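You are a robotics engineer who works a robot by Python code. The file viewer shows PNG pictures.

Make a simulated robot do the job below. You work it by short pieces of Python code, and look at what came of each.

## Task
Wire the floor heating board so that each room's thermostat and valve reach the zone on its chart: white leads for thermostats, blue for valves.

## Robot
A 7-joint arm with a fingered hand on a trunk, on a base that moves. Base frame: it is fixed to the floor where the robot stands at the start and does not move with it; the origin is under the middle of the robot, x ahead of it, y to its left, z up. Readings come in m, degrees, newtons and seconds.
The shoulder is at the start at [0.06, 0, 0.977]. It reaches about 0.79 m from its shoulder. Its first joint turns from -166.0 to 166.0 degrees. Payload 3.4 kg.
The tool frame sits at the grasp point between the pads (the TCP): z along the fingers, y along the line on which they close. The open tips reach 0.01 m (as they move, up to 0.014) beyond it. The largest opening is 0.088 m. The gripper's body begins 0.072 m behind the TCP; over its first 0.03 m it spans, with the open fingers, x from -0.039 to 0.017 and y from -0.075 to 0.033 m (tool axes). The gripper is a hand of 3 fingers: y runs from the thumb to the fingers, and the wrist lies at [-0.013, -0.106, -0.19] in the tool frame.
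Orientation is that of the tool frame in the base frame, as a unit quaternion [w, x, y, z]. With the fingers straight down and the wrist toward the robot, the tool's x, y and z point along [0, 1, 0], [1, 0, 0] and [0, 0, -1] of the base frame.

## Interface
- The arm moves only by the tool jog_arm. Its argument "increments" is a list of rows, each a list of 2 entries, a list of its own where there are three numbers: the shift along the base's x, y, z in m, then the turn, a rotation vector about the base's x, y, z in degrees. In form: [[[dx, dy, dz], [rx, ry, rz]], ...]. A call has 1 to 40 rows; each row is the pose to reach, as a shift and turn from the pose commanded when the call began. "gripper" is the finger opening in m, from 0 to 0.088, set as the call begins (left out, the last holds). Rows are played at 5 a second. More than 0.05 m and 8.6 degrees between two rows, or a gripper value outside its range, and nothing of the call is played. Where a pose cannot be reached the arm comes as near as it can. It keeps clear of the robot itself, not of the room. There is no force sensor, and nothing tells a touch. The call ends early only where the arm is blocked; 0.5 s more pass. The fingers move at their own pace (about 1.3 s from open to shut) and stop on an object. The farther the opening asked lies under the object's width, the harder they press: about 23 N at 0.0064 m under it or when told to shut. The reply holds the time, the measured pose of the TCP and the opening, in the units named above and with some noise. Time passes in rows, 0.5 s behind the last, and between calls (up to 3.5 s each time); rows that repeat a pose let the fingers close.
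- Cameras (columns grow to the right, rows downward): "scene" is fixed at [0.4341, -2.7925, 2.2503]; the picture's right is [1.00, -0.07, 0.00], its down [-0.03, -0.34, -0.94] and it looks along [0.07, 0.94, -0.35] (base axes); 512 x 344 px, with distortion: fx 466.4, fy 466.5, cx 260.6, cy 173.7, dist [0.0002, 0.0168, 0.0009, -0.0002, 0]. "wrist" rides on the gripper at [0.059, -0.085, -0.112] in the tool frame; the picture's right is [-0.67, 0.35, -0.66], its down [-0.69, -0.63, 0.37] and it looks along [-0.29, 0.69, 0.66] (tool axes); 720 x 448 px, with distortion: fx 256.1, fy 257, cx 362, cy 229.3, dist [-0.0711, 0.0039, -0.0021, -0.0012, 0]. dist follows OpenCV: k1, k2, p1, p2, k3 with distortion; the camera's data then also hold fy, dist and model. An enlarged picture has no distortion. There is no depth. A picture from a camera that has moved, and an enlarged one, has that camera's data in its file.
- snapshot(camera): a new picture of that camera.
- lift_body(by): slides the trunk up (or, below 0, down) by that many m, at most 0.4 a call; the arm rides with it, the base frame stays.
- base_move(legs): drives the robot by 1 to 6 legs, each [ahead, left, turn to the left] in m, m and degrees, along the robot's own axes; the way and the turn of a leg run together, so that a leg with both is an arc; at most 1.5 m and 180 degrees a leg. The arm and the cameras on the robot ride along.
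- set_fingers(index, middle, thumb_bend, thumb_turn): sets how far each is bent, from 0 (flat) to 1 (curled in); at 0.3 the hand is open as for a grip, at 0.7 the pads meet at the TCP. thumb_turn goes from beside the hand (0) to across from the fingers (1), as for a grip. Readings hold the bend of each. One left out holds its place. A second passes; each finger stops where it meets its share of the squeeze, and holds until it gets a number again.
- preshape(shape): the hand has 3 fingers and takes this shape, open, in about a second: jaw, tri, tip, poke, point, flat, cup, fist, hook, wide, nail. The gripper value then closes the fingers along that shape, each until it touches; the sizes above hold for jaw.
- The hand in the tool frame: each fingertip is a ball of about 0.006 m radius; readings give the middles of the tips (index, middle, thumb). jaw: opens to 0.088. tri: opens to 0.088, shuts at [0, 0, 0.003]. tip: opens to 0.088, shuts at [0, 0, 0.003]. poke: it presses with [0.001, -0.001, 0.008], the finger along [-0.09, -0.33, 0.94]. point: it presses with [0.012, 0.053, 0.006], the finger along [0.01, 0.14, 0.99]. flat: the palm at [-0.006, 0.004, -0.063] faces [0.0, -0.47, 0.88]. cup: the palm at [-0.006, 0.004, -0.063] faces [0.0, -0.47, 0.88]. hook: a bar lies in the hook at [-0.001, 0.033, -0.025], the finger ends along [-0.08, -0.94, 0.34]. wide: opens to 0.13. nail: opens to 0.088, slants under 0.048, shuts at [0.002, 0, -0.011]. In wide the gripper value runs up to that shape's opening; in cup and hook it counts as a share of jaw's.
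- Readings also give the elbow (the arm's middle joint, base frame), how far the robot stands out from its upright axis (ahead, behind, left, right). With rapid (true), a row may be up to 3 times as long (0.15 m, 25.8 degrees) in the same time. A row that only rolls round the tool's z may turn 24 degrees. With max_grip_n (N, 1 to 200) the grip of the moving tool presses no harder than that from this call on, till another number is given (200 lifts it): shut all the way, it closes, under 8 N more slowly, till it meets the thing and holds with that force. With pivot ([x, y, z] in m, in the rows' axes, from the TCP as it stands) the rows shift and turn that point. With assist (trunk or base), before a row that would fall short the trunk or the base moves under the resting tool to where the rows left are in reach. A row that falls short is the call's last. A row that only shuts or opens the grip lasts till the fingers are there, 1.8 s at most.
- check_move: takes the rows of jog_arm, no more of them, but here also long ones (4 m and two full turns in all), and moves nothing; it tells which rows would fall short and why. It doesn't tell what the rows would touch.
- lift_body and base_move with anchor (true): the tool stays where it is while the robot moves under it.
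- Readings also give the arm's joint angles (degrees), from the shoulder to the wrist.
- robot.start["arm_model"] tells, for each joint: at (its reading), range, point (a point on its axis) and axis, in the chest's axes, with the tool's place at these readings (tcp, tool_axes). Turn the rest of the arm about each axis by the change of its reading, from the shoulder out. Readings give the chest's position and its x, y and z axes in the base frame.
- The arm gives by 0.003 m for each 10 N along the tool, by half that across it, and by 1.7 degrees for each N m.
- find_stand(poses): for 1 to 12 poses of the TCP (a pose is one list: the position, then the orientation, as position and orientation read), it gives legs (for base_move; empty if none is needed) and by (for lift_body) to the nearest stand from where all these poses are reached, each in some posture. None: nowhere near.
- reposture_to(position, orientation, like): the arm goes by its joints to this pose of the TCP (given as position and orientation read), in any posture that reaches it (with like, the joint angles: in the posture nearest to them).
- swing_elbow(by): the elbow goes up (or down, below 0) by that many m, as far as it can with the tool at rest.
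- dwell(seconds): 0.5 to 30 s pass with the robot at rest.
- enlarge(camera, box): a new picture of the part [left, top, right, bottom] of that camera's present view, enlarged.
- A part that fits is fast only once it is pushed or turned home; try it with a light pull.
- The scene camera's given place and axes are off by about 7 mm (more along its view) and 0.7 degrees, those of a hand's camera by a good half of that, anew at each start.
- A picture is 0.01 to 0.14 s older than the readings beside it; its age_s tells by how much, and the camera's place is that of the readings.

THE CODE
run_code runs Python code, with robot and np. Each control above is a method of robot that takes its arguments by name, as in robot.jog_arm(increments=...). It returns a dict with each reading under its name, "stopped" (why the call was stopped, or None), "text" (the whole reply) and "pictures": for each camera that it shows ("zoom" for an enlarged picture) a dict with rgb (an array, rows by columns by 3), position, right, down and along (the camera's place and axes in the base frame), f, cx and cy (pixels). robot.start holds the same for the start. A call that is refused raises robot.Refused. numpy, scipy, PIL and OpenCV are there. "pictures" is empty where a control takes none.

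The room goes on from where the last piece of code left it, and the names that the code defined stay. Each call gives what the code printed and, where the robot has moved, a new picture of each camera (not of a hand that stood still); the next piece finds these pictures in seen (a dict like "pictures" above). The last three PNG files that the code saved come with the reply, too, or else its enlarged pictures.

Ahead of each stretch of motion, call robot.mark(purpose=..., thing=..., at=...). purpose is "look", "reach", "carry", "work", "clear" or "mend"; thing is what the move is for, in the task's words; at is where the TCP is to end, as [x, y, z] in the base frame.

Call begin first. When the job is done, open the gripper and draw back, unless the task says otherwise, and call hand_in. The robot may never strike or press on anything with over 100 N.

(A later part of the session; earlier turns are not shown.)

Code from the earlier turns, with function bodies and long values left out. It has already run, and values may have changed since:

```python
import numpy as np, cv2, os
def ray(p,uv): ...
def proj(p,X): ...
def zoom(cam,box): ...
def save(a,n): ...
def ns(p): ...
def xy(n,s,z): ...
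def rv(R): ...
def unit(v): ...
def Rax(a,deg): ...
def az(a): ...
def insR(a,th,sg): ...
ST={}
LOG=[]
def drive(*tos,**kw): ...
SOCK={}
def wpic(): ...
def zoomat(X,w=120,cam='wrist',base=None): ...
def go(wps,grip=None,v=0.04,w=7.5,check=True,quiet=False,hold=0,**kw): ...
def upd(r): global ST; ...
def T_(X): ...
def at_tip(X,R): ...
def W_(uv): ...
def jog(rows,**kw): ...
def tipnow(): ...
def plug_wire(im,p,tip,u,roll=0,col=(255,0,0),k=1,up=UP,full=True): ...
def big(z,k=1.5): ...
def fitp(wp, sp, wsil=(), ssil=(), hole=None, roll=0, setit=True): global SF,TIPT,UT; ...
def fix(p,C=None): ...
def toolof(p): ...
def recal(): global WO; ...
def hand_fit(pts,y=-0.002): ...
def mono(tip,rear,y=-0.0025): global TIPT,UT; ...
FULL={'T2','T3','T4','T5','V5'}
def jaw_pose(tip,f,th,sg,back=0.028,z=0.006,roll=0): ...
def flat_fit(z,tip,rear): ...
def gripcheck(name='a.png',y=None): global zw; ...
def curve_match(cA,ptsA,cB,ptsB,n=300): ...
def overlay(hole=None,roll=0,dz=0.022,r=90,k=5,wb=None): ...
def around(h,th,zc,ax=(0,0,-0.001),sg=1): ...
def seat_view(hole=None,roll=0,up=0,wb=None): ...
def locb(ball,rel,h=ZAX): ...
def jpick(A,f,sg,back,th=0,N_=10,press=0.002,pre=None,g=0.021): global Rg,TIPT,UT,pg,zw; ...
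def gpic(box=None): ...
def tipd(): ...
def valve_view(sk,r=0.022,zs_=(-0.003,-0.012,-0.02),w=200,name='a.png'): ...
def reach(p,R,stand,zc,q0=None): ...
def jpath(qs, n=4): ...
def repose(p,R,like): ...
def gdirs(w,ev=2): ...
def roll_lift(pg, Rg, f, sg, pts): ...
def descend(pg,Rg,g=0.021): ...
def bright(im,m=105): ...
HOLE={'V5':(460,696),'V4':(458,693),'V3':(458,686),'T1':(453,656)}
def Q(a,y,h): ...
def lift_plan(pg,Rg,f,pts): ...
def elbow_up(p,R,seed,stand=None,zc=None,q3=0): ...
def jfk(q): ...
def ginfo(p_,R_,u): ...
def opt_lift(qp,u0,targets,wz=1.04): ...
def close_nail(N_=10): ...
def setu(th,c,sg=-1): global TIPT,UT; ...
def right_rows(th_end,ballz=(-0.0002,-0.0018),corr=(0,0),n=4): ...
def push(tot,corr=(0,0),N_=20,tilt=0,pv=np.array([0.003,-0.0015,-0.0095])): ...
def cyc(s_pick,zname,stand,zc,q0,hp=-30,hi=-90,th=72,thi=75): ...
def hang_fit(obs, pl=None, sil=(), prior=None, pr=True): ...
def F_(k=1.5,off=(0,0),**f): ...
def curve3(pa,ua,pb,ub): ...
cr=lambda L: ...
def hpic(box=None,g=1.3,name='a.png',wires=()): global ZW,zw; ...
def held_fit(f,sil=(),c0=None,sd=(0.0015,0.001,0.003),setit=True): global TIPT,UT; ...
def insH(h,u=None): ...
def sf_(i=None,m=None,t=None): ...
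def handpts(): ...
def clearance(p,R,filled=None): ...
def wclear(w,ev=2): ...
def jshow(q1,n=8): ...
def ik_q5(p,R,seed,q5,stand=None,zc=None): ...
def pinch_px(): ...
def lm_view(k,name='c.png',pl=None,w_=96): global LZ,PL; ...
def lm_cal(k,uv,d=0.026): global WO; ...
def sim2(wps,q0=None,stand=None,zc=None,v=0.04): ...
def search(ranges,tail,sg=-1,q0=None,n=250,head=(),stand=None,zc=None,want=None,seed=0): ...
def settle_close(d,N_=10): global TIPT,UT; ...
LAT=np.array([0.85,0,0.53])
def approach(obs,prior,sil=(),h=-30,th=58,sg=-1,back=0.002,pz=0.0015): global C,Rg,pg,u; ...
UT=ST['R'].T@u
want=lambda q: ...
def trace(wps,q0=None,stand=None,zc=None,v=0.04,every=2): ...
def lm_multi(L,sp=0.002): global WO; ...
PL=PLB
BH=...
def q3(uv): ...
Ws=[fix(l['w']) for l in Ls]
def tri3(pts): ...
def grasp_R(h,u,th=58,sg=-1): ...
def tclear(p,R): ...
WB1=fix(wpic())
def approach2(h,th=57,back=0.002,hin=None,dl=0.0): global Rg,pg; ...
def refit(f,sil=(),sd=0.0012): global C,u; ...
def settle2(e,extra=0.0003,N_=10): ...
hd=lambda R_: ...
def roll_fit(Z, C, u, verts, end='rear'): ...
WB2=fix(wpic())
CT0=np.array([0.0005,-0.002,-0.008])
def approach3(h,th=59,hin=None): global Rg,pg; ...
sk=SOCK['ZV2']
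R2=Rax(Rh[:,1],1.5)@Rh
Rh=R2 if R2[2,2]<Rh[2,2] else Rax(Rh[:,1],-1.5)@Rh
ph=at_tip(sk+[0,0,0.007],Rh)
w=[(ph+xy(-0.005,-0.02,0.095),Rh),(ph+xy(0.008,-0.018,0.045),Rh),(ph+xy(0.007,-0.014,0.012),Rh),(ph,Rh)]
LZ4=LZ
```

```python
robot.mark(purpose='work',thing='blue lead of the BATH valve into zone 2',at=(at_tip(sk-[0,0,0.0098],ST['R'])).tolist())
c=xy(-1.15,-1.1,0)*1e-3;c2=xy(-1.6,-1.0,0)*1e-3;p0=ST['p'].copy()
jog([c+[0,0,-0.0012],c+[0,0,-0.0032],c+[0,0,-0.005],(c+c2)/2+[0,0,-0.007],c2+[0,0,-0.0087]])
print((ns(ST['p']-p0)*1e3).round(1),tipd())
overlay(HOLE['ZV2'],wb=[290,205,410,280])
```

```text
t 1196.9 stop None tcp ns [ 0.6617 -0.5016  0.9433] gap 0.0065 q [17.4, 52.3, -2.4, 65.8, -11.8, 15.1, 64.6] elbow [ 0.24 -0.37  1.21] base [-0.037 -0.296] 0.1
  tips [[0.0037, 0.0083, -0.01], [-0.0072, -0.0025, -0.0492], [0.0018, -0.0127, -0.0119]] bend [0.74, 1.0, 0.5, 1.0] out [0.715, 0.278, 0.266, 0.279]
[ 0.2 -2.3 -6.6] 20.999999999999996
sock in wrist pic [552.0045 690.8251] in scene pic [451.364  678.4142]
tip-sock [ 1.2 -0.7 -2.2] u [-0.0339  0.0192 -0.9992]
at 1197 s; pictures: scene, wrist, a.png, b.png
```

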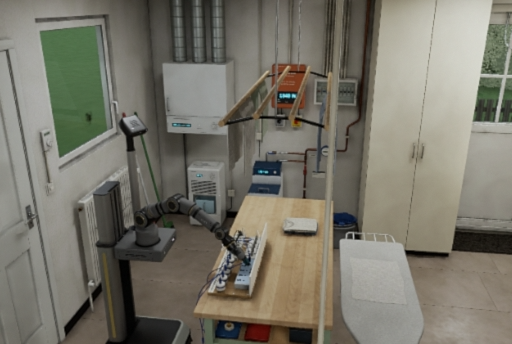

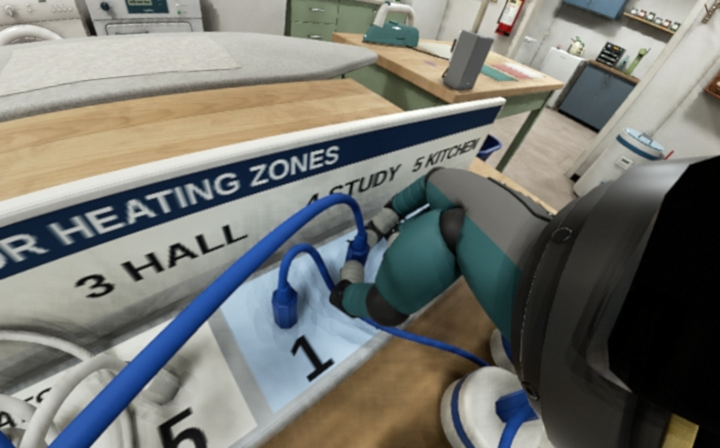

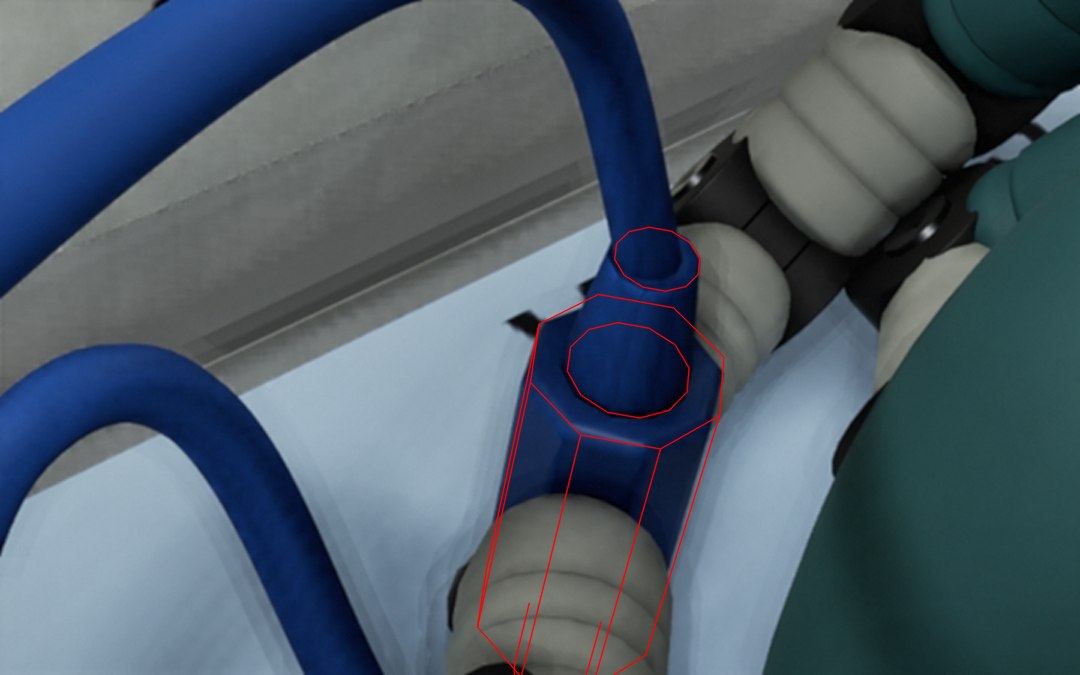

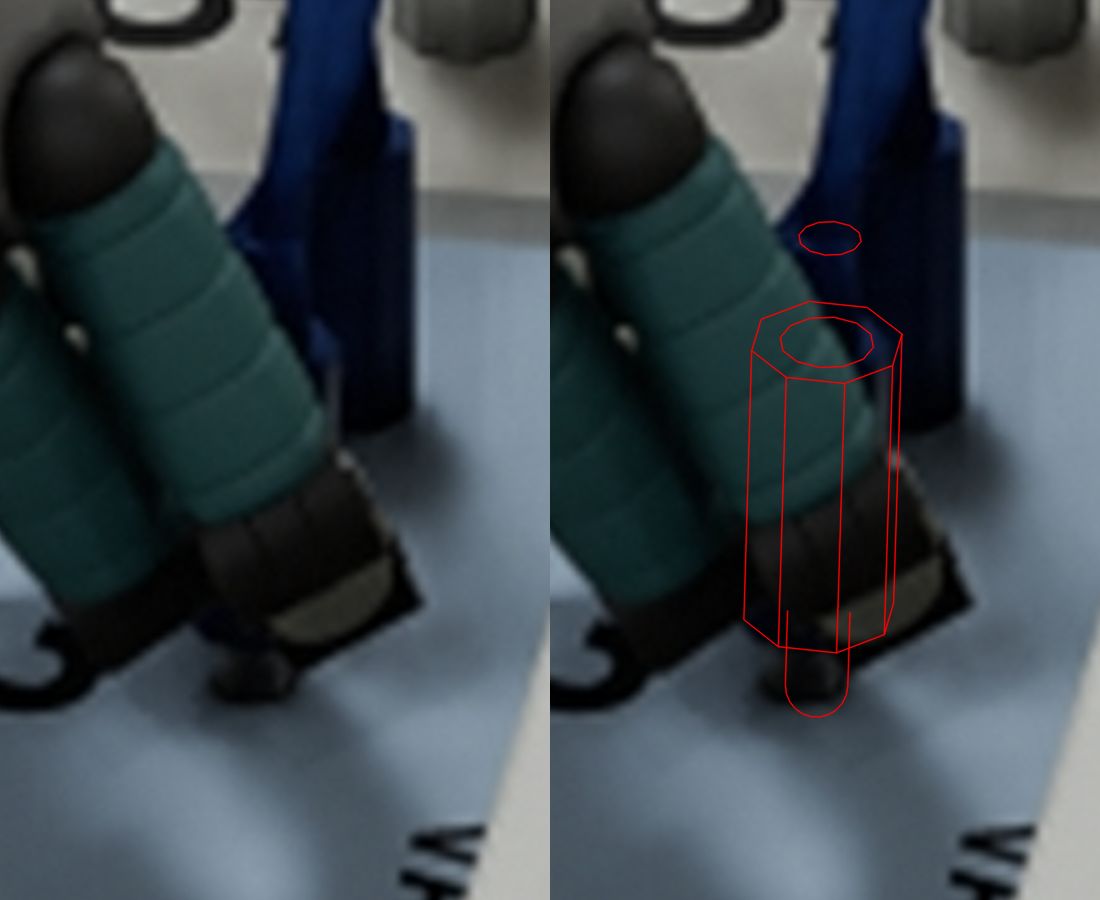

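```python
push(0.012,(-0.3,0),22);print(tipd())
seat_view(HOLE['ZV2'],wb=[290,205,410,280])
```

```text
t 1198.3 stop None tcp ns [ 0.661  -0.5004  0.9332] gap 0.0066 q [17.2, 53.4, -2.8, 65.9, -11.7, 13.8, 64.9] elbow [ 0.24 -0.37  1.21] base [-0.037 -0.296] 0.1
  tips [[0.0027, 0.0067, -0.0115], [-0.0072, -0.0025, -0.0492], [0.0018, -0.0127, -0.0119]] bend [0.75, 1.0, 0.5, 1.0] out [0.716, 0.278, 0.266, 0.279]
moved [ -0.7   1.1 -10.1]
19.400000000000002
sock in wrist pic [581.1378 599.2931] in scene pic [451.364  678.4142]
at 1198 s; pictures: scene, wrist, a.png, b.png
```

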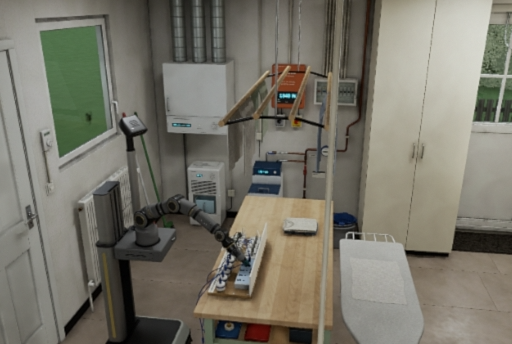

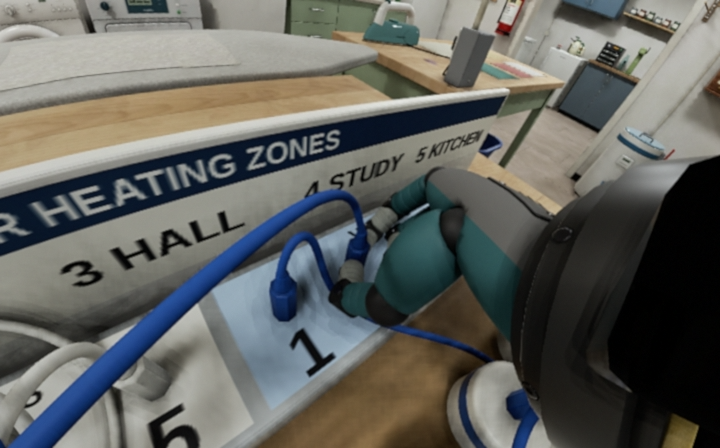

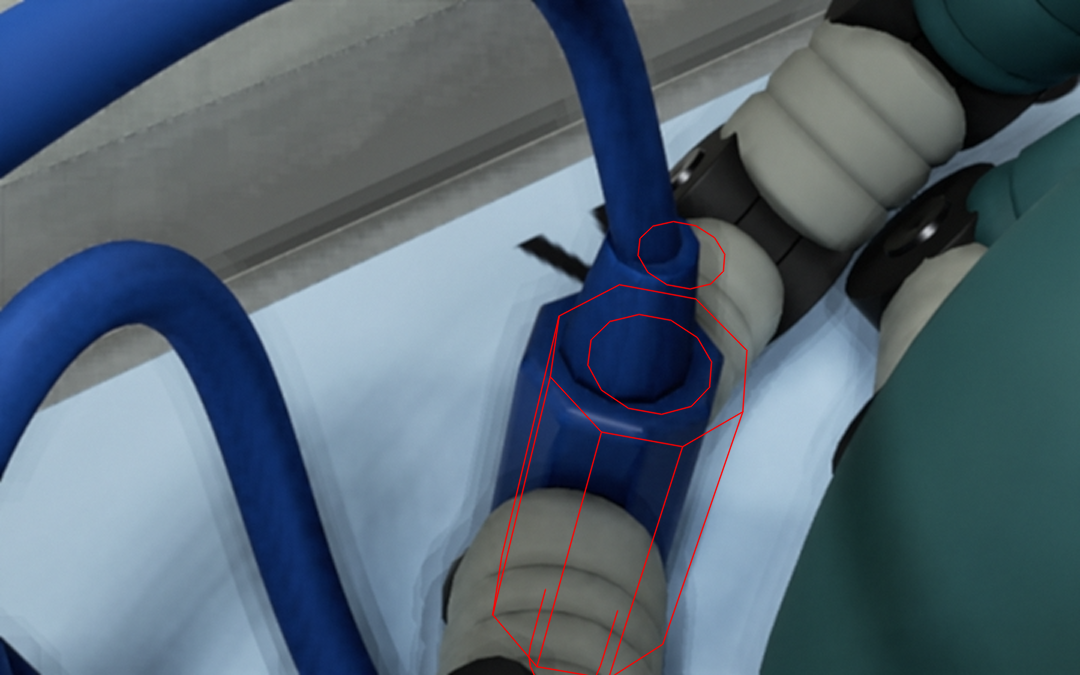

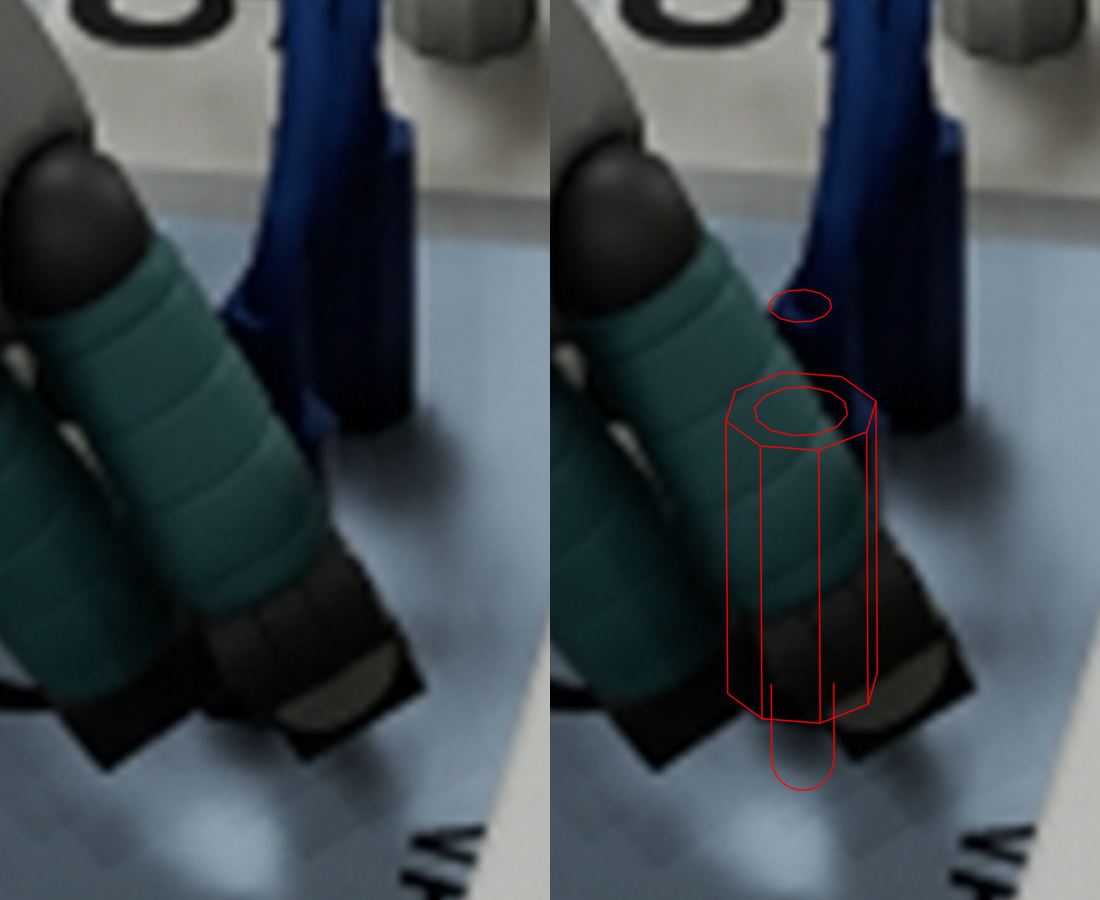

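```python
FULL.add('ZV2') if isinstance(FULL,set) else FULL.append('ZV2')
R_=ST['R'].copy();p0=ST['p'].copy()
pe=xy(0.55,-0.60,1.085)
robot.mark(purpose='clear',thing='blue lead of the BATH valve',at=pe.tolist())
upd(robot.jog_arm(increments=[[[0,0,0.0035],[0,0,0]],[[0,0,0.005],[0,0,0]]],gripper=0.021))
w=[(ST['p']+az(-32)*0.017+[0,0,0.022],R_),(p0+az(-45)*0.05+[0,0,0.08],R_),(pe,insR(-25,66,-1))]
go(w,v=0.035)
WO=np.zeros(3)
z=zoomat(xy(0.55,-0.58,0.95),100,'scene');save(big(z),'a.png');ZSB=fix(z)
def showW(W,box,k,name,g=1.6):
    x0,y0,x1,y1=box;save(cv2.resize(np.clip(W['rgb'][y0:y1,x0:x1].astype(float)*g,0,255).astype(np.uint8),None,fx=k,fy=k,interpolation=cv2.INTER_CUBIC),name)
showW(WB1,(440,0,720,200),4,'b.png');showW(WB2,(400,0,640,200),4,'c.png')
```

```text
t 1202.3 stop None tcp ns [ 0.5494 -0.6009  1.0835] gap 0.0212 q [35.2, 30.2, 6.0, 72.8, -11.9, 34.7, 49.2] elbow [ 0.16 -0.39  1.29] base [-0.037 -0.296] 0.1
  tips [[0.0022, 0.0173, -0.0118], [-0.0072, -0.0025, -0.039], [0.0025, -0.0173, -0.012]] bend [0.71, 0.93, 0.5, 1.0] out [0.605, 0.278, 0.266, 0.355]
  err mm [-0.6 -0.9 -1.5] deg [ 0.2   0.02 -0.08] rows 9
at 1202 s; pictures: scene, wrist, a.png, b.png, c.png
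```

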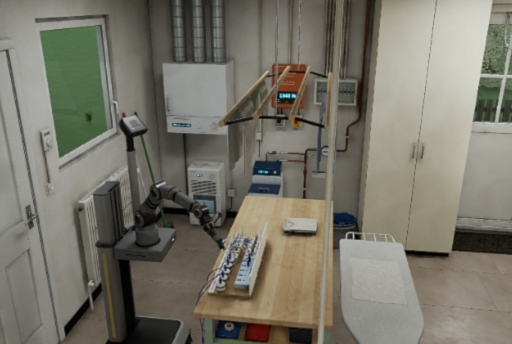

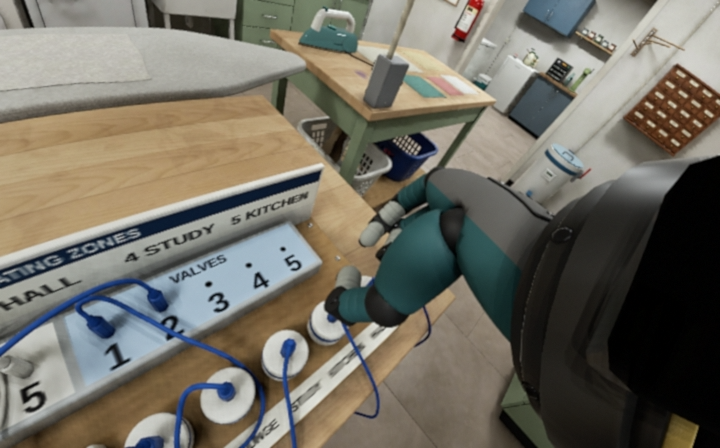

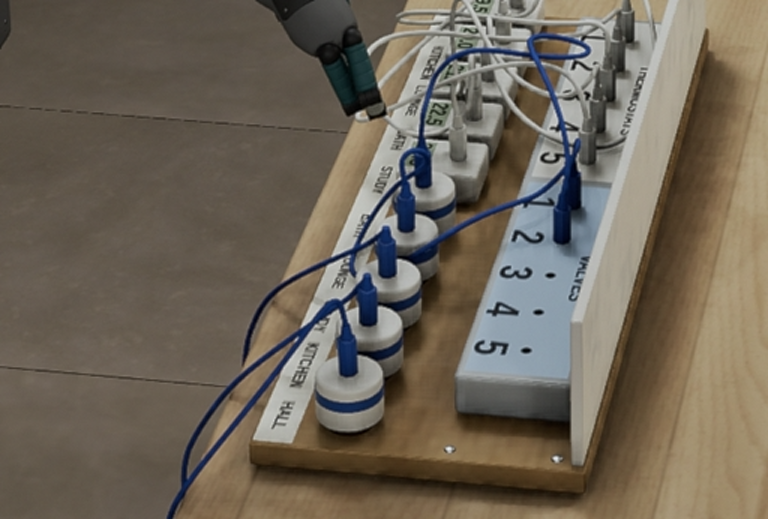

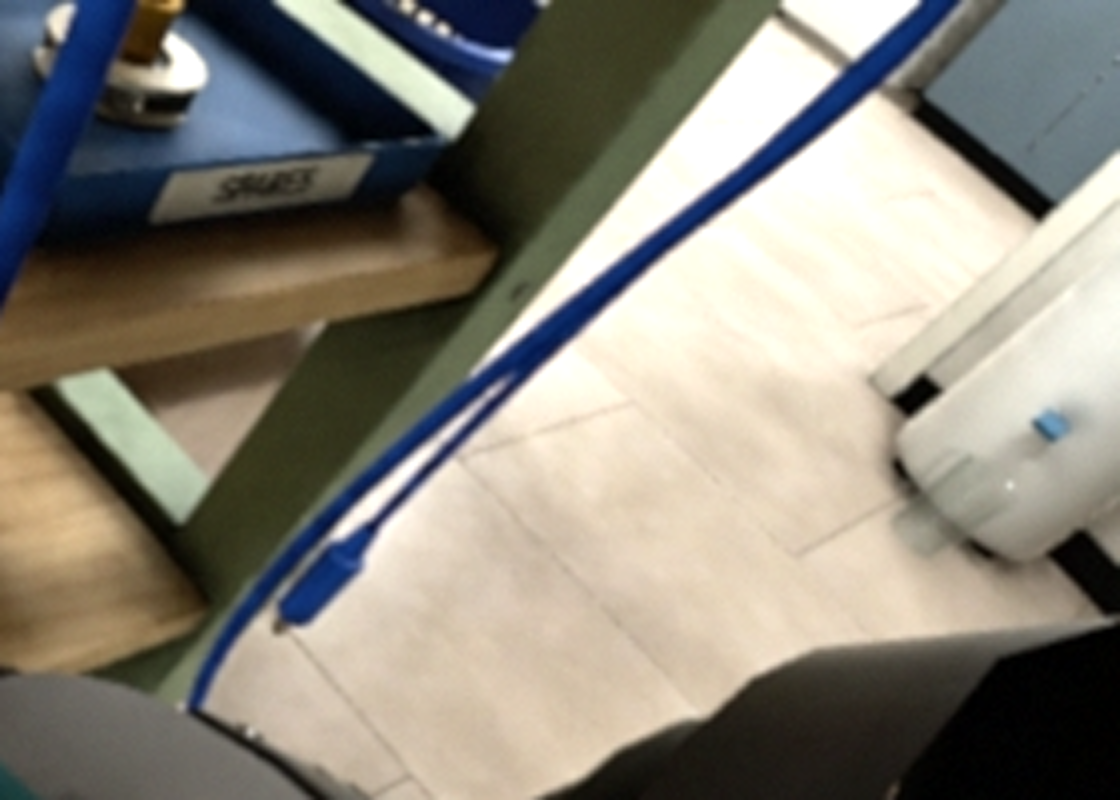

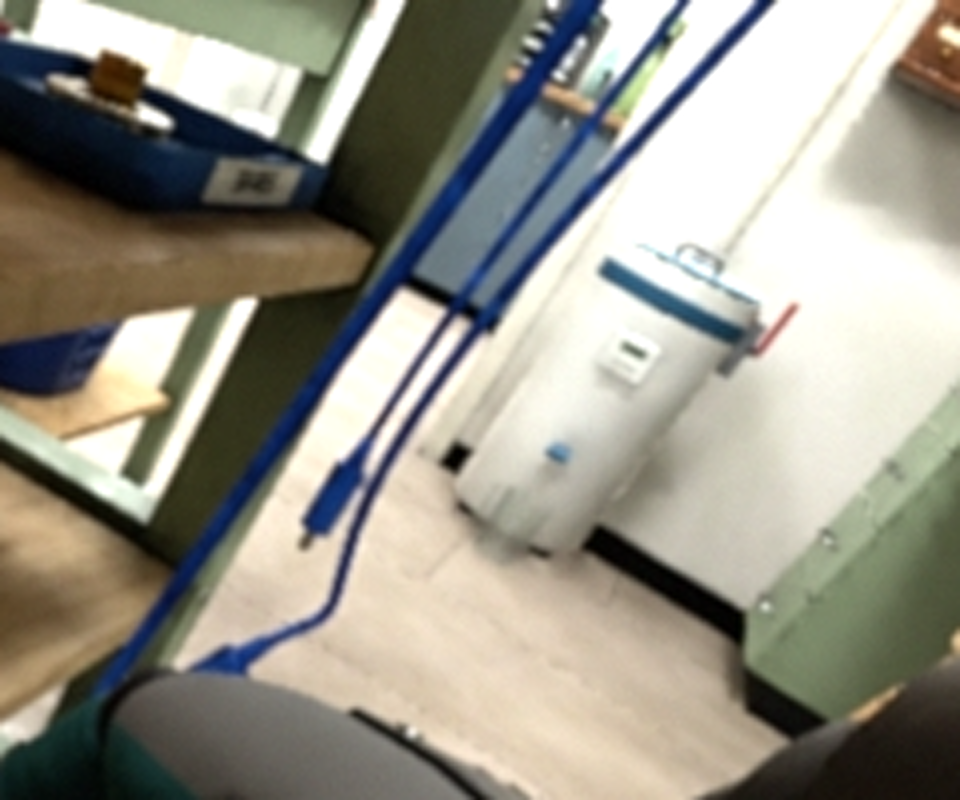

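```python
def triW(L):
    A=np.zeros((3,3));b=np.zeros(3)
    for W,uv in L:
        o,d=ray(W,uv);P=np.eye(3)-np.outer(d,d);A+=P;b+=P@o
    X=np.linalg.solve(A,b);print(ns(X).round(3),[np.round((proj(W,X)[0]-uv),1).tolist() for W,uv in L]);return X
b1=lambda uv:((uv[0]+.5)/4-.5+440,(uv[1]+.5)/4-.5);b2=lambda uv:((uv[0]+.5)/4-.5+400,(uv[1]+.5)/4-.5)
X5=triW([(WB1,b1((318,586))),(WB2,b2((333,498))),(Ws[2],q3((505,406))),(Ws[1],q3((470,436)))])
X5r=triW([(WB1,b1((372,527))),(WB2,b2((368,441)))]);X5t=triW([(WB1,b1((279,628))),(WB2,b2((305,545)))])
print(ns(unit(X5t-X5r)))
X4r=triW([(WB2,b2((268,642))),(Ws[2],q3((452,483))),(Ws[1],q3((408,522)))])
X4k=triW([(WB2,b2((327,613))),(Ws[2],q3((497,466))),(Ws[1],q3((458,503)))])
for l in LOG[-40:]:
    if ns(l['p'])[2]<0.7: print(l['time_s'],ns(l['p']).round(3),proj(fix(l['w']),X4r)[0].round())
```

```text
[ 0.459 -0.746  0.625] [[0.3, 0.8], [-0.0, 0.1], [-0.6, 0.3], [0.3, -0.9]]
[ 0.46  -0.748  0.647] [[0.2, 0.6], [-0.3, -0.4]]
[ 0.46  -0.746  0.605] [[0.2, 0.5], [-0.3, -0.4]]
[-0.0114  0.04   -0.9991]
[ 0.44  -0.643  0.607] [[-1.0, 0.1], [0.7, 0.0], [0.2, -0.1]]
[ 0.43  -0.656  0.621] [[0.2, -0.4], [0.3, 0.0], [-0.5, 0.3]]
1085.1 [ 0.43  -0.283  0.621] [531. 161.]
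1094.3 [ 0.461 -0.274  0.611] [554. 154.]
1098.4 [ 0.462 -0.275  0.609] [555. 154.]
1100.0 [ 0.462 -0.274  0.609] [555. 154.]
1149.0 [ 0.408 -0.479  0.673] [463. 194.]
1150.8 [ 0.46  -0.474  0.66 ] [489. 256.]
1152.9 [ 0.461 -0.475  0.662] [488. 258.]
1154.6 [ 0.461 -0.475  0.662] [488. 258.]
1157.6 [ 0.461 -0.475  0.664] [502. 279.]
1164.7 [ 0.461 -0.475  0.664] [503. 279.]
1184.7 [ 0.436 -0.404  0.619] [466. 160.]
1186.1 [ 0.473 -0.403  0.612] [493. 170.]
1186.7 [ 0.474 -0.401  0.611] [495. 169.]
1188.3 [ 0.475 -0.4    0.611] [496. 168.]
at 1202 s; pictures: none, as the robot has not moved
```

```python
BH['V5']=X5.copy();Cg=X5;ug=unit(X5t-X5r)
Rg=grasp_R(-35,ug,60);pg=Cg-Rg@(CT0+[0,0.001,0]);pre=pg+az(-22)*0.045+[0,0,0.010];print(tclear(pg,Rg))
robot.mark(purpose='reach',thing='blue lead of the HALL valve',at=pg.tolist())
drive((-0.055,-0.47,0),anchor=True)
wp,r=search([[(0.385,0.42),(-0.76,-0.62),(1.02,1.08),(-45,10),(55,78)],[(0.35,0.375),(-0.78,-0.70),(0.82,0.88),(-45,0),(55,75)]],[(pre,Rg)],n=250,want=lambda q:300*(q[1]<0))
trace(wp,every=2)
```

```text
{'ring': 80, 'drum': 99, 'cam': 80, 'body': 35, 'fing': 16, 'brk': 102}
t 1206.5 stop None tcp ns [ 0.5493 -0.599   1.083 ] gap 0.0212 q [7.1, 19.8, -2.7, 87.9, -30.0, 36.7, 82.5] elbow [ 0.12 -0.49  1.32] base [-0.058 -0.474] 0.0
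  tips [[0.0022, 0.0173, -0.0118], [-0.0072, -0.0025, -0.039], [0.0025, -0.0173, -0.012]] bend [0.71, 0.93, 0.5, 1.0] out [0.623, 0.278, 0.274, 0.271]
[[0.42, -0.76, 1.034, -12.27, 77.918], [0.363, -0.78, 0.857, -28.108, 75.0]] {'q': [39.0, 83.0, -6.0, 81.0, -35.0, -34.0, 67.0], 'err': np.float64(0.0), 'margin': 28, 'jump': 10, 'travel': 308}
0 [ 0.542 -0.611  1.083] [8.0, 19.0, -3.0, 89.0, -30.0, 37.0, 81.0] elb [ 0.12 -0.49  1.32] wr [ 0.42 -0.55  1.25] hand-table 215
2 [ 0.505 -0.663  1.078] [13.0, 16.0, -4.0, 93.0, -27.0, 36.0, 76.0] elb [ 0.1  -0.5   1.32] wr [ 0.39 -0.59  1.25] hand-table 212
4 [ 0.461 -0.723  1.062] [19.0, 15.0, -7.0, 97.0, -27.0, 35.0, 71.0] elb [ 0.1  -0.51  1.32] wr [ 0.37 -0.64  1.24] hand-table 196
6 [ 0.412 -0.763  1.024] [21.0, 14.0, -11.0, 104.0, -31.0, 31.0, 71.0] elb [ 0.09 -0.52  1.32] wr [ 0.33 -0.67  1.21] hand-table 168
8 [ 0.38  -0.774  0.956] [27.0, 17.0, -12.0, 115.0, -31.0, 12.0, 65.0] elb [ 0.1  -0.53  1.32] wr [ 0.29 -0.7   1.14] hand-table 120
10 [ 0.364 -0.78   0.882] [29.0, 27.0, -15.0, 119.0, -33.0, -5.0, 64.0] elb [ 0.13 -0.55  1.3 ] wr [ 0.26 -0.71  1.06] hand-table 79
12 [ 0.365 -0.779  0.807] [32.0, 42.0, -15.0, 115.0, -33.0, -20.0, 63.0] elb [ 0.17 -0.59  1.25] wr [ 0.25 -0.72  0.98] hand-table 69
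14 [ 0.378 -0.775  0.732] [35.0, 59.0, -12.0, 106.0, -32.0, -30.0, 64.0] elb [ 0.2  -0.62  1.19] wr [ 0.25 -0.74  0.9 ] hand-table 80
16 [ 0.404 -0.767  0.661] [38.0, 75.0, -8.0, 91.0, -33.0, -34.0, 65.0] elb [ 0.21 -0.64  1.11] wr [ 0.26 -0.74  0.83] hand-table 98
18 [ 0.421 -0.761  0.628] [39.0, 83.0, -6.0, 81.0, -35.0, -34.0, 67.0] elb [ 0.21 -0.64  1.08] wr [ 0.28 -0.74  0.79] hand-table 103
at 1206 s; pictures: scene, wrist
```

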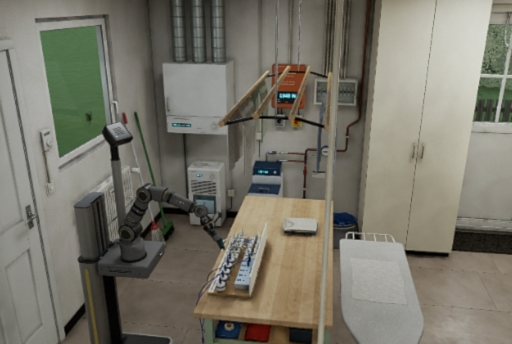

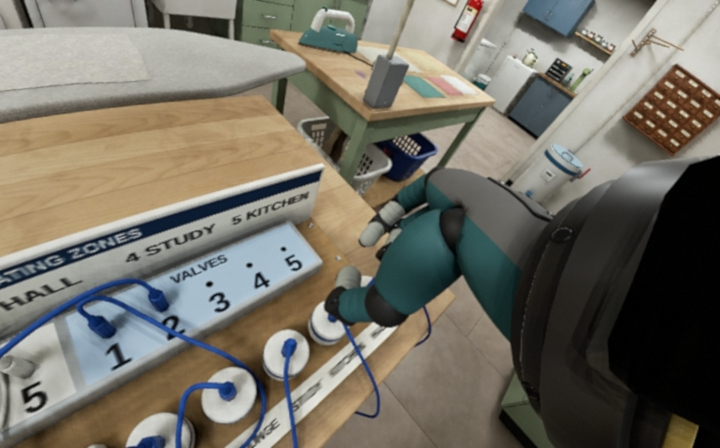

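```python
w=[(xy(0.415,-0.735,1.04),insR(-22,72,-1)),(xy(0.363,-0.77,0.85),insR(-30,72,-1)),(pre,Rg)];print(sim2(w))
go(w,grip=0.024,v=0.045)
WB3=fix(wpic());z=zoomat(Cg,120,'wrist');zw=z;ZW=fix(z);ST['p'],ST['R']=toolof(zw)
save(np.clip(big(zw)*1.8,0,255).astype(np.uint8),'a.png');print((proj(ZW,Cg)[0]+.5)*1.5,proj(WB3,X4r))
```

```text
{'q': [59.0, 85.0, 16.0, 81.0, -32.0, -24.0, 38.0], 'err': np.float64(0.0), 'margin': 26, 'jump': 9, 'travel': 405}
t 1210.6 stop None tcp ns [ 0.4214 -0.7632  0.6291] gap 0.0244 q [60.3, 85.5, 17.9, 80.4, -32.2, -22.9, 35.4] elbow [ 0.14 -0.69  1.07] base [-0.058 -0.474] 0.0
  tips [[0.0015, 0.0177, -0.0108], [-0.0072, -0.0025, -0.039], [0.0024, -0.019, -0.0116]] bend [0.7, 0.93, 0.5, 1.0] out [0.502, 0.278, 0.274, 0.351]
  err mm [ 0.3 -2.4  1.6] deg [-0.16 -0.12 -0.08] rows 17
[554.4416 340.9719] [[131.9042 341.3829]]
at 1211 s; pictures: scene, wrist, a.png
```

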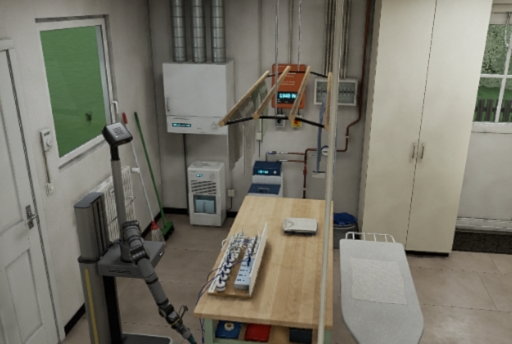

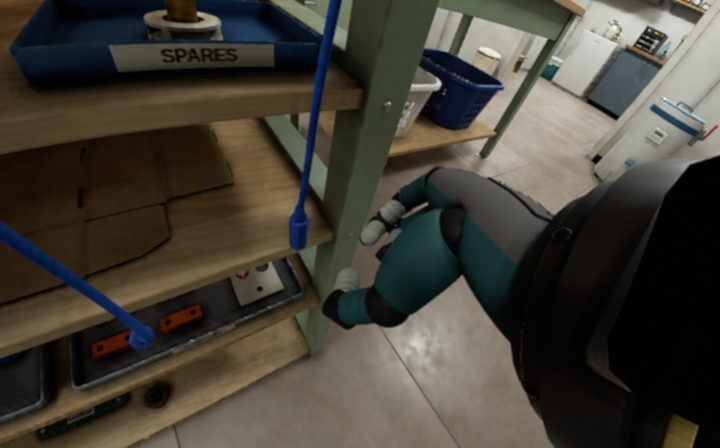

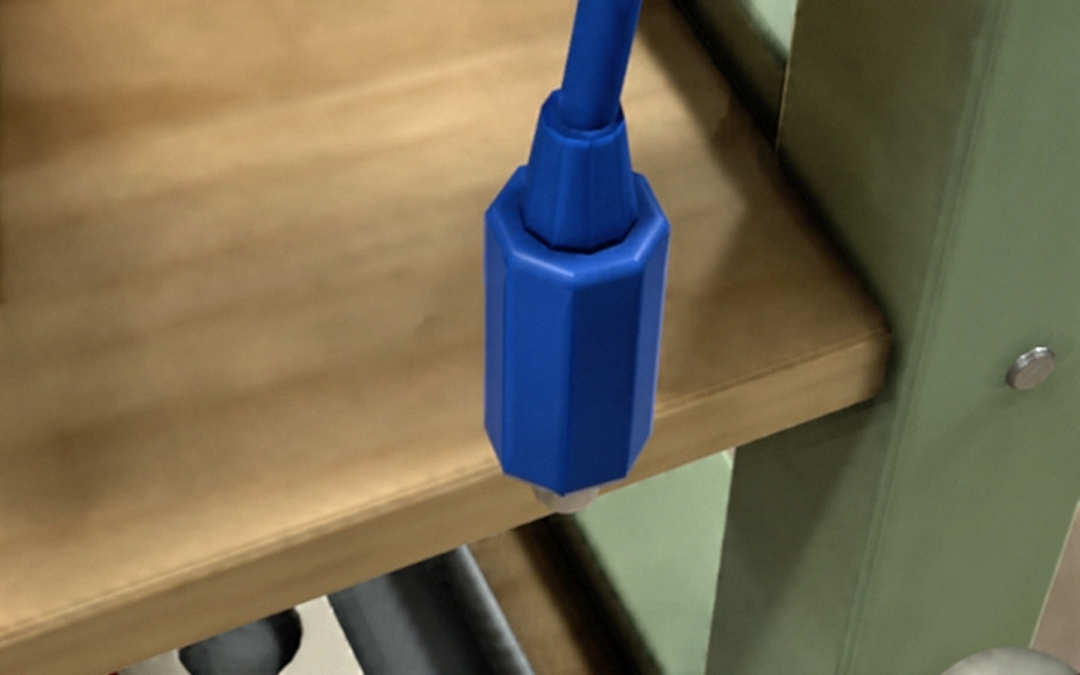

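```python
obs=[(ZW,F_(rel=(584,114),rear=(579,214),front=(569,433),ball=(566,481)),0.0002),(WB1,dict(rel=b1((372,527)),ball=b1((281,626))),0.0015),(WB2,dict(rel=b2((368,441)),ball=b2((306,543))),0.0015)]
sil=[(ZW,[W_(a) for a in[(485,215),(670,226),(485,427),(653,430)]])]
C,u=hang_fit(obs,sil=sil,prior=(Cg,np.array([0.005,0.005,0.003])))
m5=roll_fit(ZW,C,u,[(485,427),(504,473),(563,495),(626,476),(653,430)],'front')
save(plug_wire(np.clip(big(zw)*1.8,0,255).astype(np.uint8),ZW,C+u*(PL['pin']+0.013),u,k=1.5),'a.png')
z=zoom('wrist',[100,305,190,365]);ZV4=fix(z);save(np.clip(big(z)*1.8,0,255).astype(np.uint8),'b.png')
```

```text
C [ 0.4597 -0.7472  0.625 ] u [ 0.01 -0.   -1.  ] sd [0.6 0.3 0.7] [0.01 0.01 0.01] cost 2.9
118 6.5; 75 6.4; 29 6.2; -20 6.2; -66 6.6; flats at -85 -40 5
at 1211 s; pictures: a.png, b.png
```

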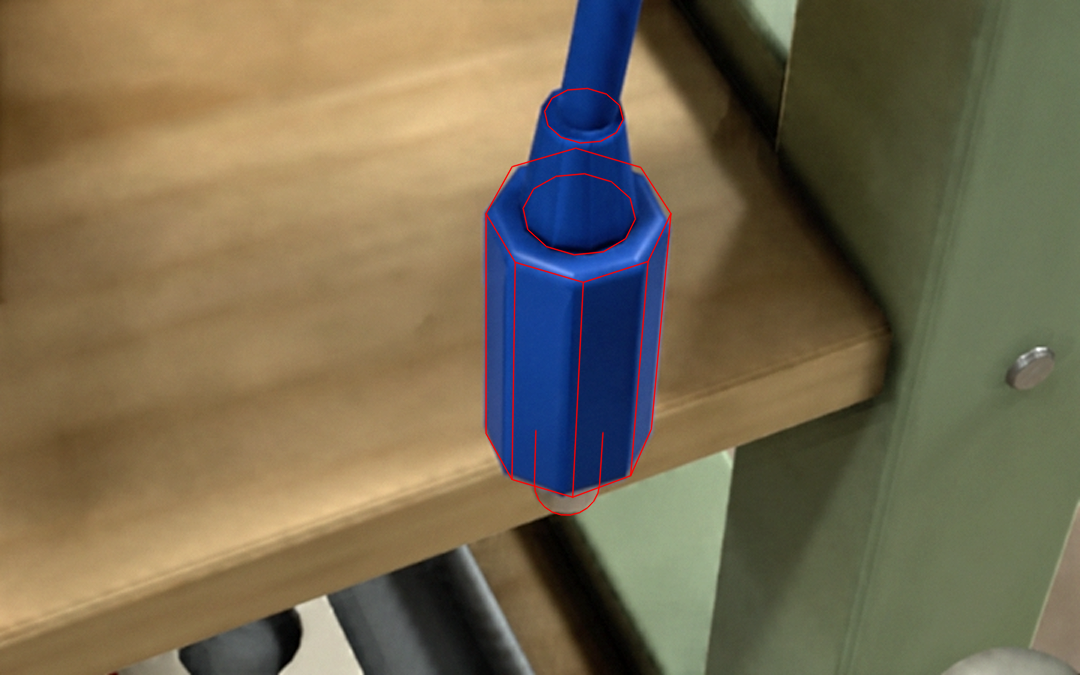

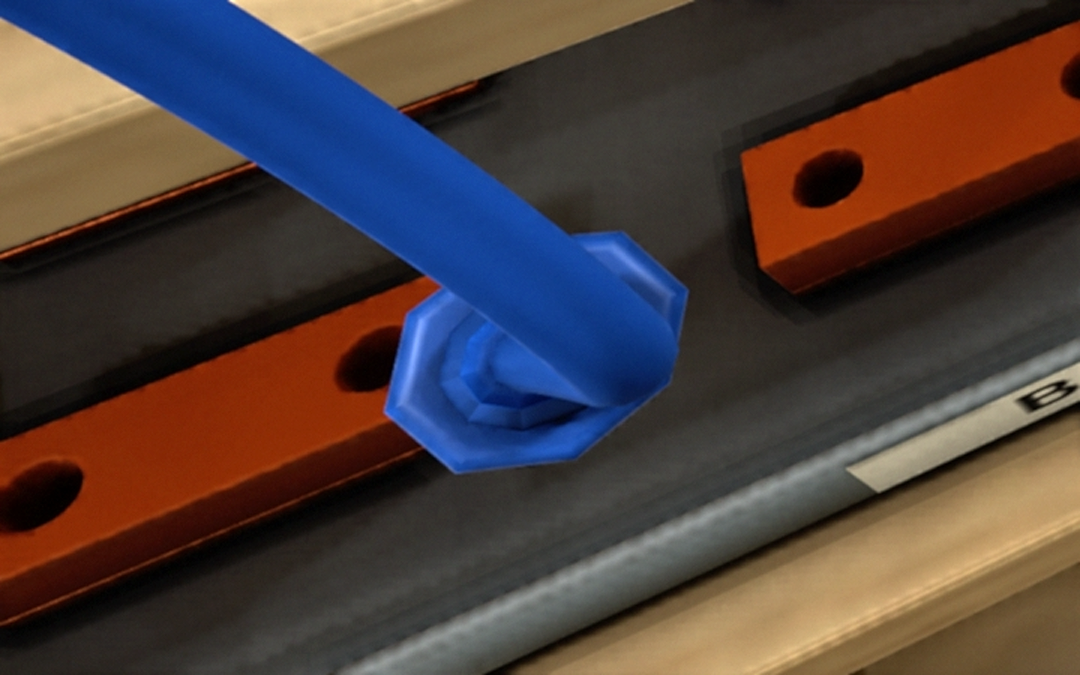

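```python
o,d=ray(ZV4,W_((537,352)));print('V4 axis',ns(d).round(3),'cam',ns(o).round(3));U4=d.copy();O4=o.copy()
approach3(-40,61)
hpic([290,205,410,280],g=1.8);print(T_(C))
```

```text
V4 axis [ 0.443  0.273 -0.854] cam [ 0.36  -0.697  0.761]
{'ring': 81, 'drum': 101, 'cam': 87, 'body': 32, 'fing': 13, 'brk': 104}
t 1212.3 stop None tcp ns [ 0.4627 -0.7444  0.6168] gap 0.0244 q [54.1, 90.4, 18.8, 71.1, -32.7, -19.9, 34.2] elbow [ 0.17 -0.68  1.05] base [-0.058 -0.474] 0.0
  tips [[0.0015, 0.0177, -0.0108], [-0.0072, -0.0025, -0.039], [0.0024, -0.019, -0.0116]] bend [0.7, 0.93, 0.5, 1.0] out [0.547, 0.278, 0.274, 0.332]
  err mm [-0.3  1.4 -0.9] deg [ 0.42  0.07 -0.14] rows 6
[ 0.4  0.2 -9.1]
at 1212 s; pictures: scene, wrist, a.png
```

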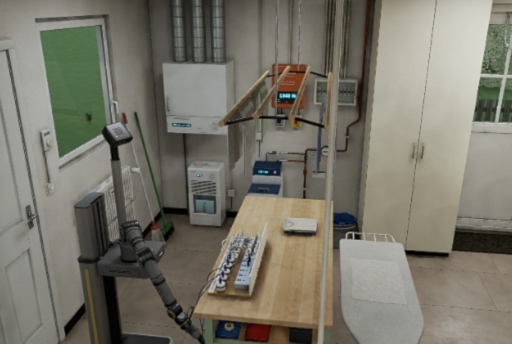

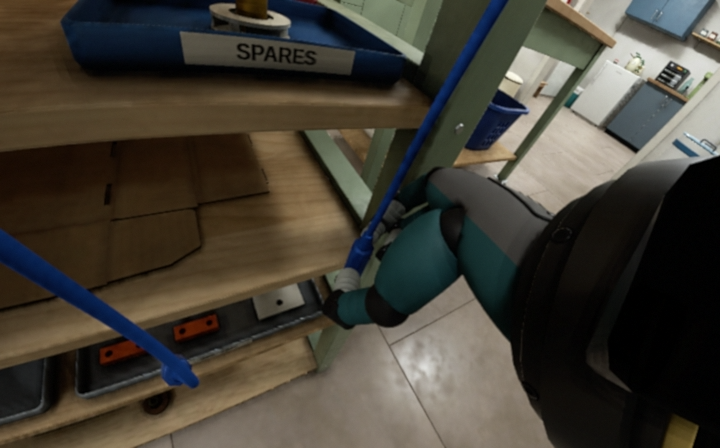

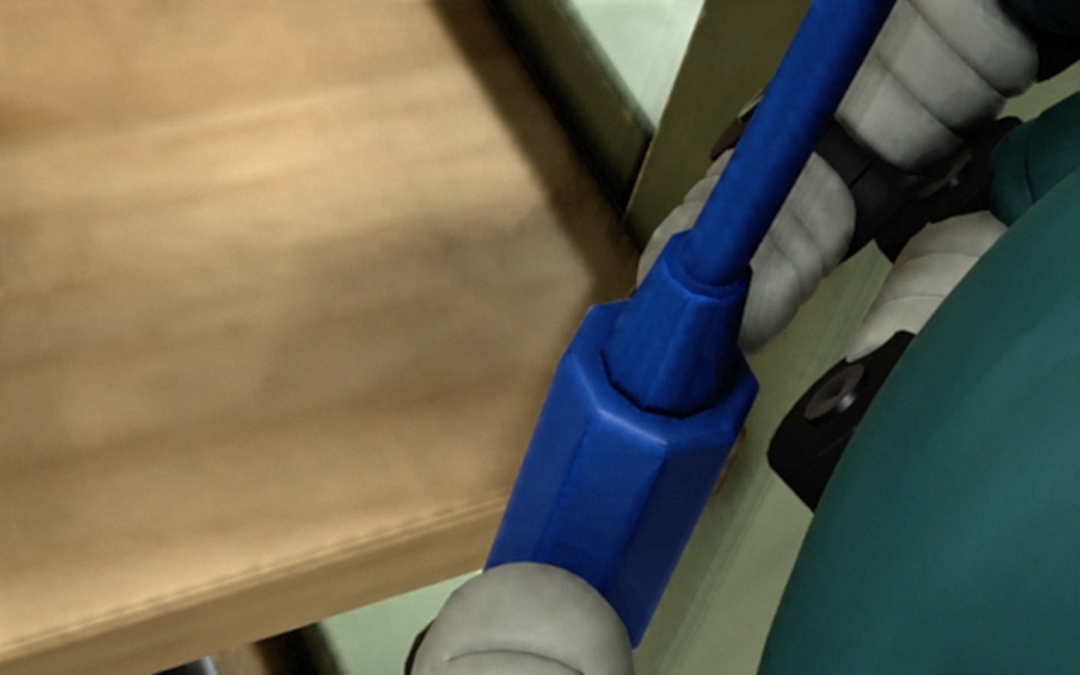

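```python
z=zoom('wrist',[135,340,225,400]);ZV4b=fix(z);save(np.clip(big(z)*1.8,0,255).astype(np.uint8),'b.png')
hpic([290,205,410,280],g=1.8)
e=refit(dict(rel=(709,263),rear=(667,365)),[(566,351),(759,388),(484,570),(637,648)],sd=0.0008)
```

```text
C [ 0.4598 -0.7467  0.6247] u [ 0.01 -0.   -1.  ] sd [0.4 0.4 0.7] [0.01 0.02 0.01] cost 1.0
C tool [ 0.6 -0.1 -8.7] u tool [-0.484  0.008  0.875] off: lat -0.29 y 1.9 axial -0.65
at 1212 s; pictures: b.png, a.png
```

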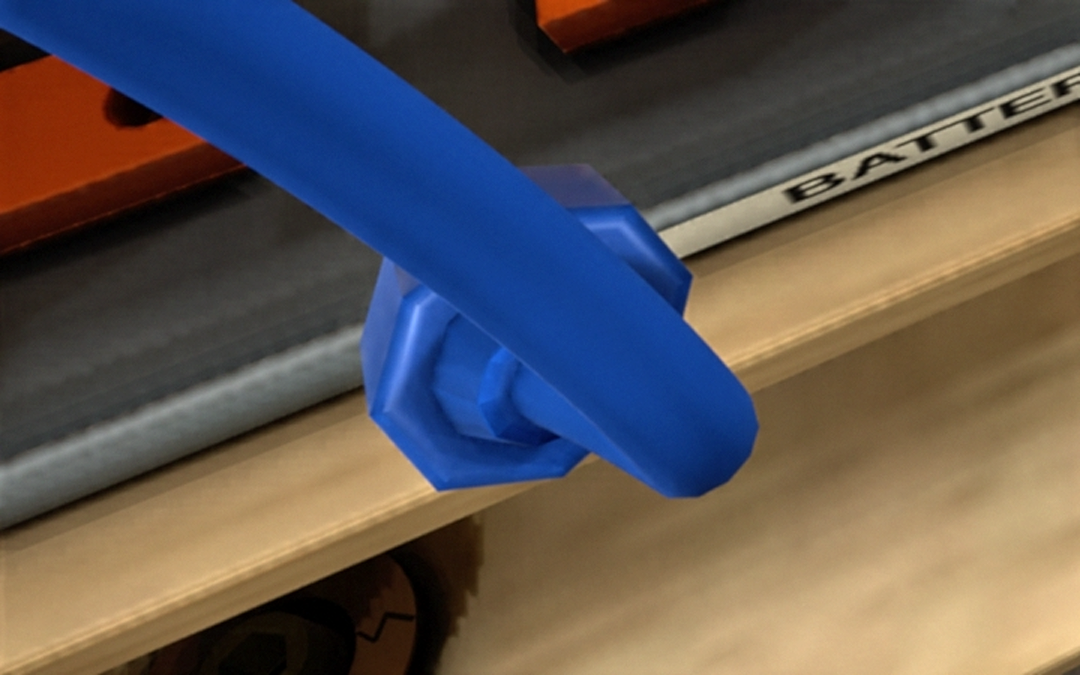

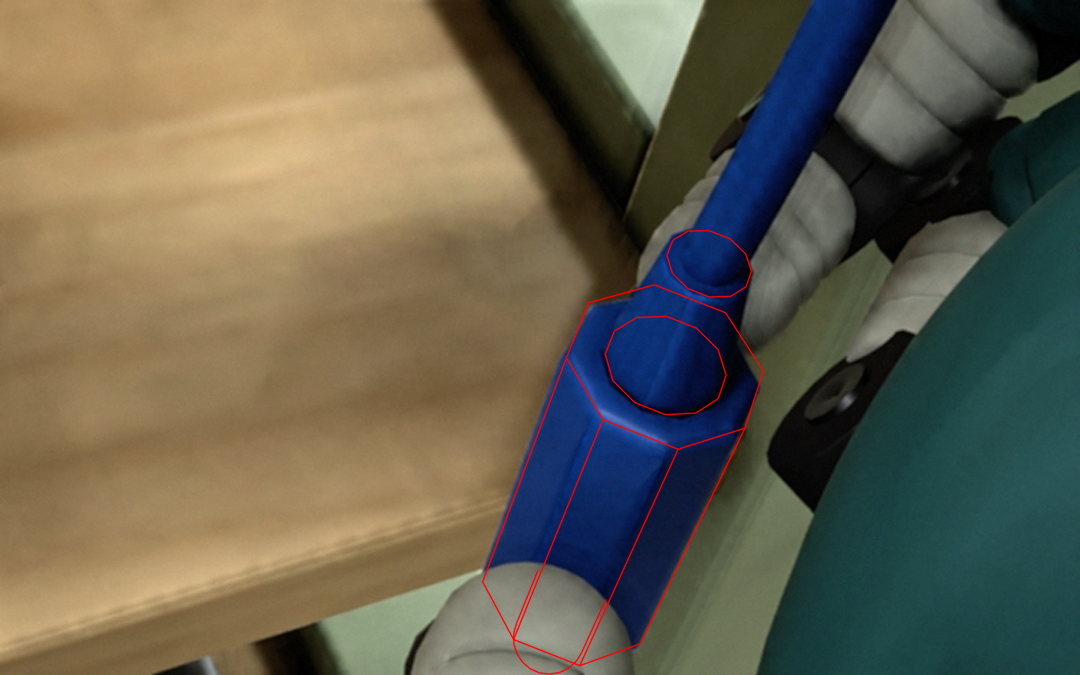

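```python
ut=ST['R'].T@u;d=ST['R']@(-LAT*0.0005+np.array([0,0.0012,0])-ut*0.0009)
settle_close(d);hpic([290,205,410,280],g=1.7,wires=[(tipnow()-ST['R']@UT*(PL['pin']+0.013),ST['R']@UT)])
sk=SOCK['ZV3']
for h in(-10,-20,-30,-40,-50):
    Rh=insR(h,57,-1);print(h,clearance(at_tip(sk-[0,0,0.0098],Rh),Rh))
```

```text
t 1214.5 stop None tcp ns [ 0.4622 -0.7443  0.619 ] gap 0.0068 q [54.2, 90.2, 18.8, 71.2, -32.7, -19.9, 34.3] elbow [ 0.17 -0.67  1.05] base [-0.058 -0.474] 0.0
  tips [[0.0027, 0.008, -0.0095], [-0.0069, -0.0029, -0.0446], [0.0025, -0.0131, -0.0121]] bend [0.74, 0.97, 0.5, 1.0] out [0.544, 0.278, 0.274, 0.332]
tipd 21.1
-10 {'ring': ('V2', 10), 'drum': ('V1', 57), 'cam': ('chart', 82), 'body': ('V2', 20), 'fing': ('ZV2', 3), 'brk': ('V2', 85)}
-20 {'ring': ('V2', 10), 'drum': ('V2', 62), 'cam': ('V1', 87), 'body': ('V2', 13), 'fing': ('ZV2', 10), 'brk': ('V2', 80)}
-30 {'ring': ('V2', 15), 'drum': ('V2', 62), 'cam': ('V1', 81), 'body': ('V2', 5), 'fing': ('floor', 11), 'brk': ('V2', 79)}
-40 {'ring': ('V3', 10), 'drum': ('V2', 66), 'cam': ('V1', 78), 'body': ('V2', 17), 'fing': ('floor', 11), 'brk': ('V2', 79)}
-50 {'ring': ('V3', 9), 'drum': ('V3', 63), 'cam': ('V2', 75), 'body': ('V3', 13), 'fing': ('floor', 11), 'brk': ('V3', 80)}
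at 1215 s; pictures: scene, wrist, a.png
```

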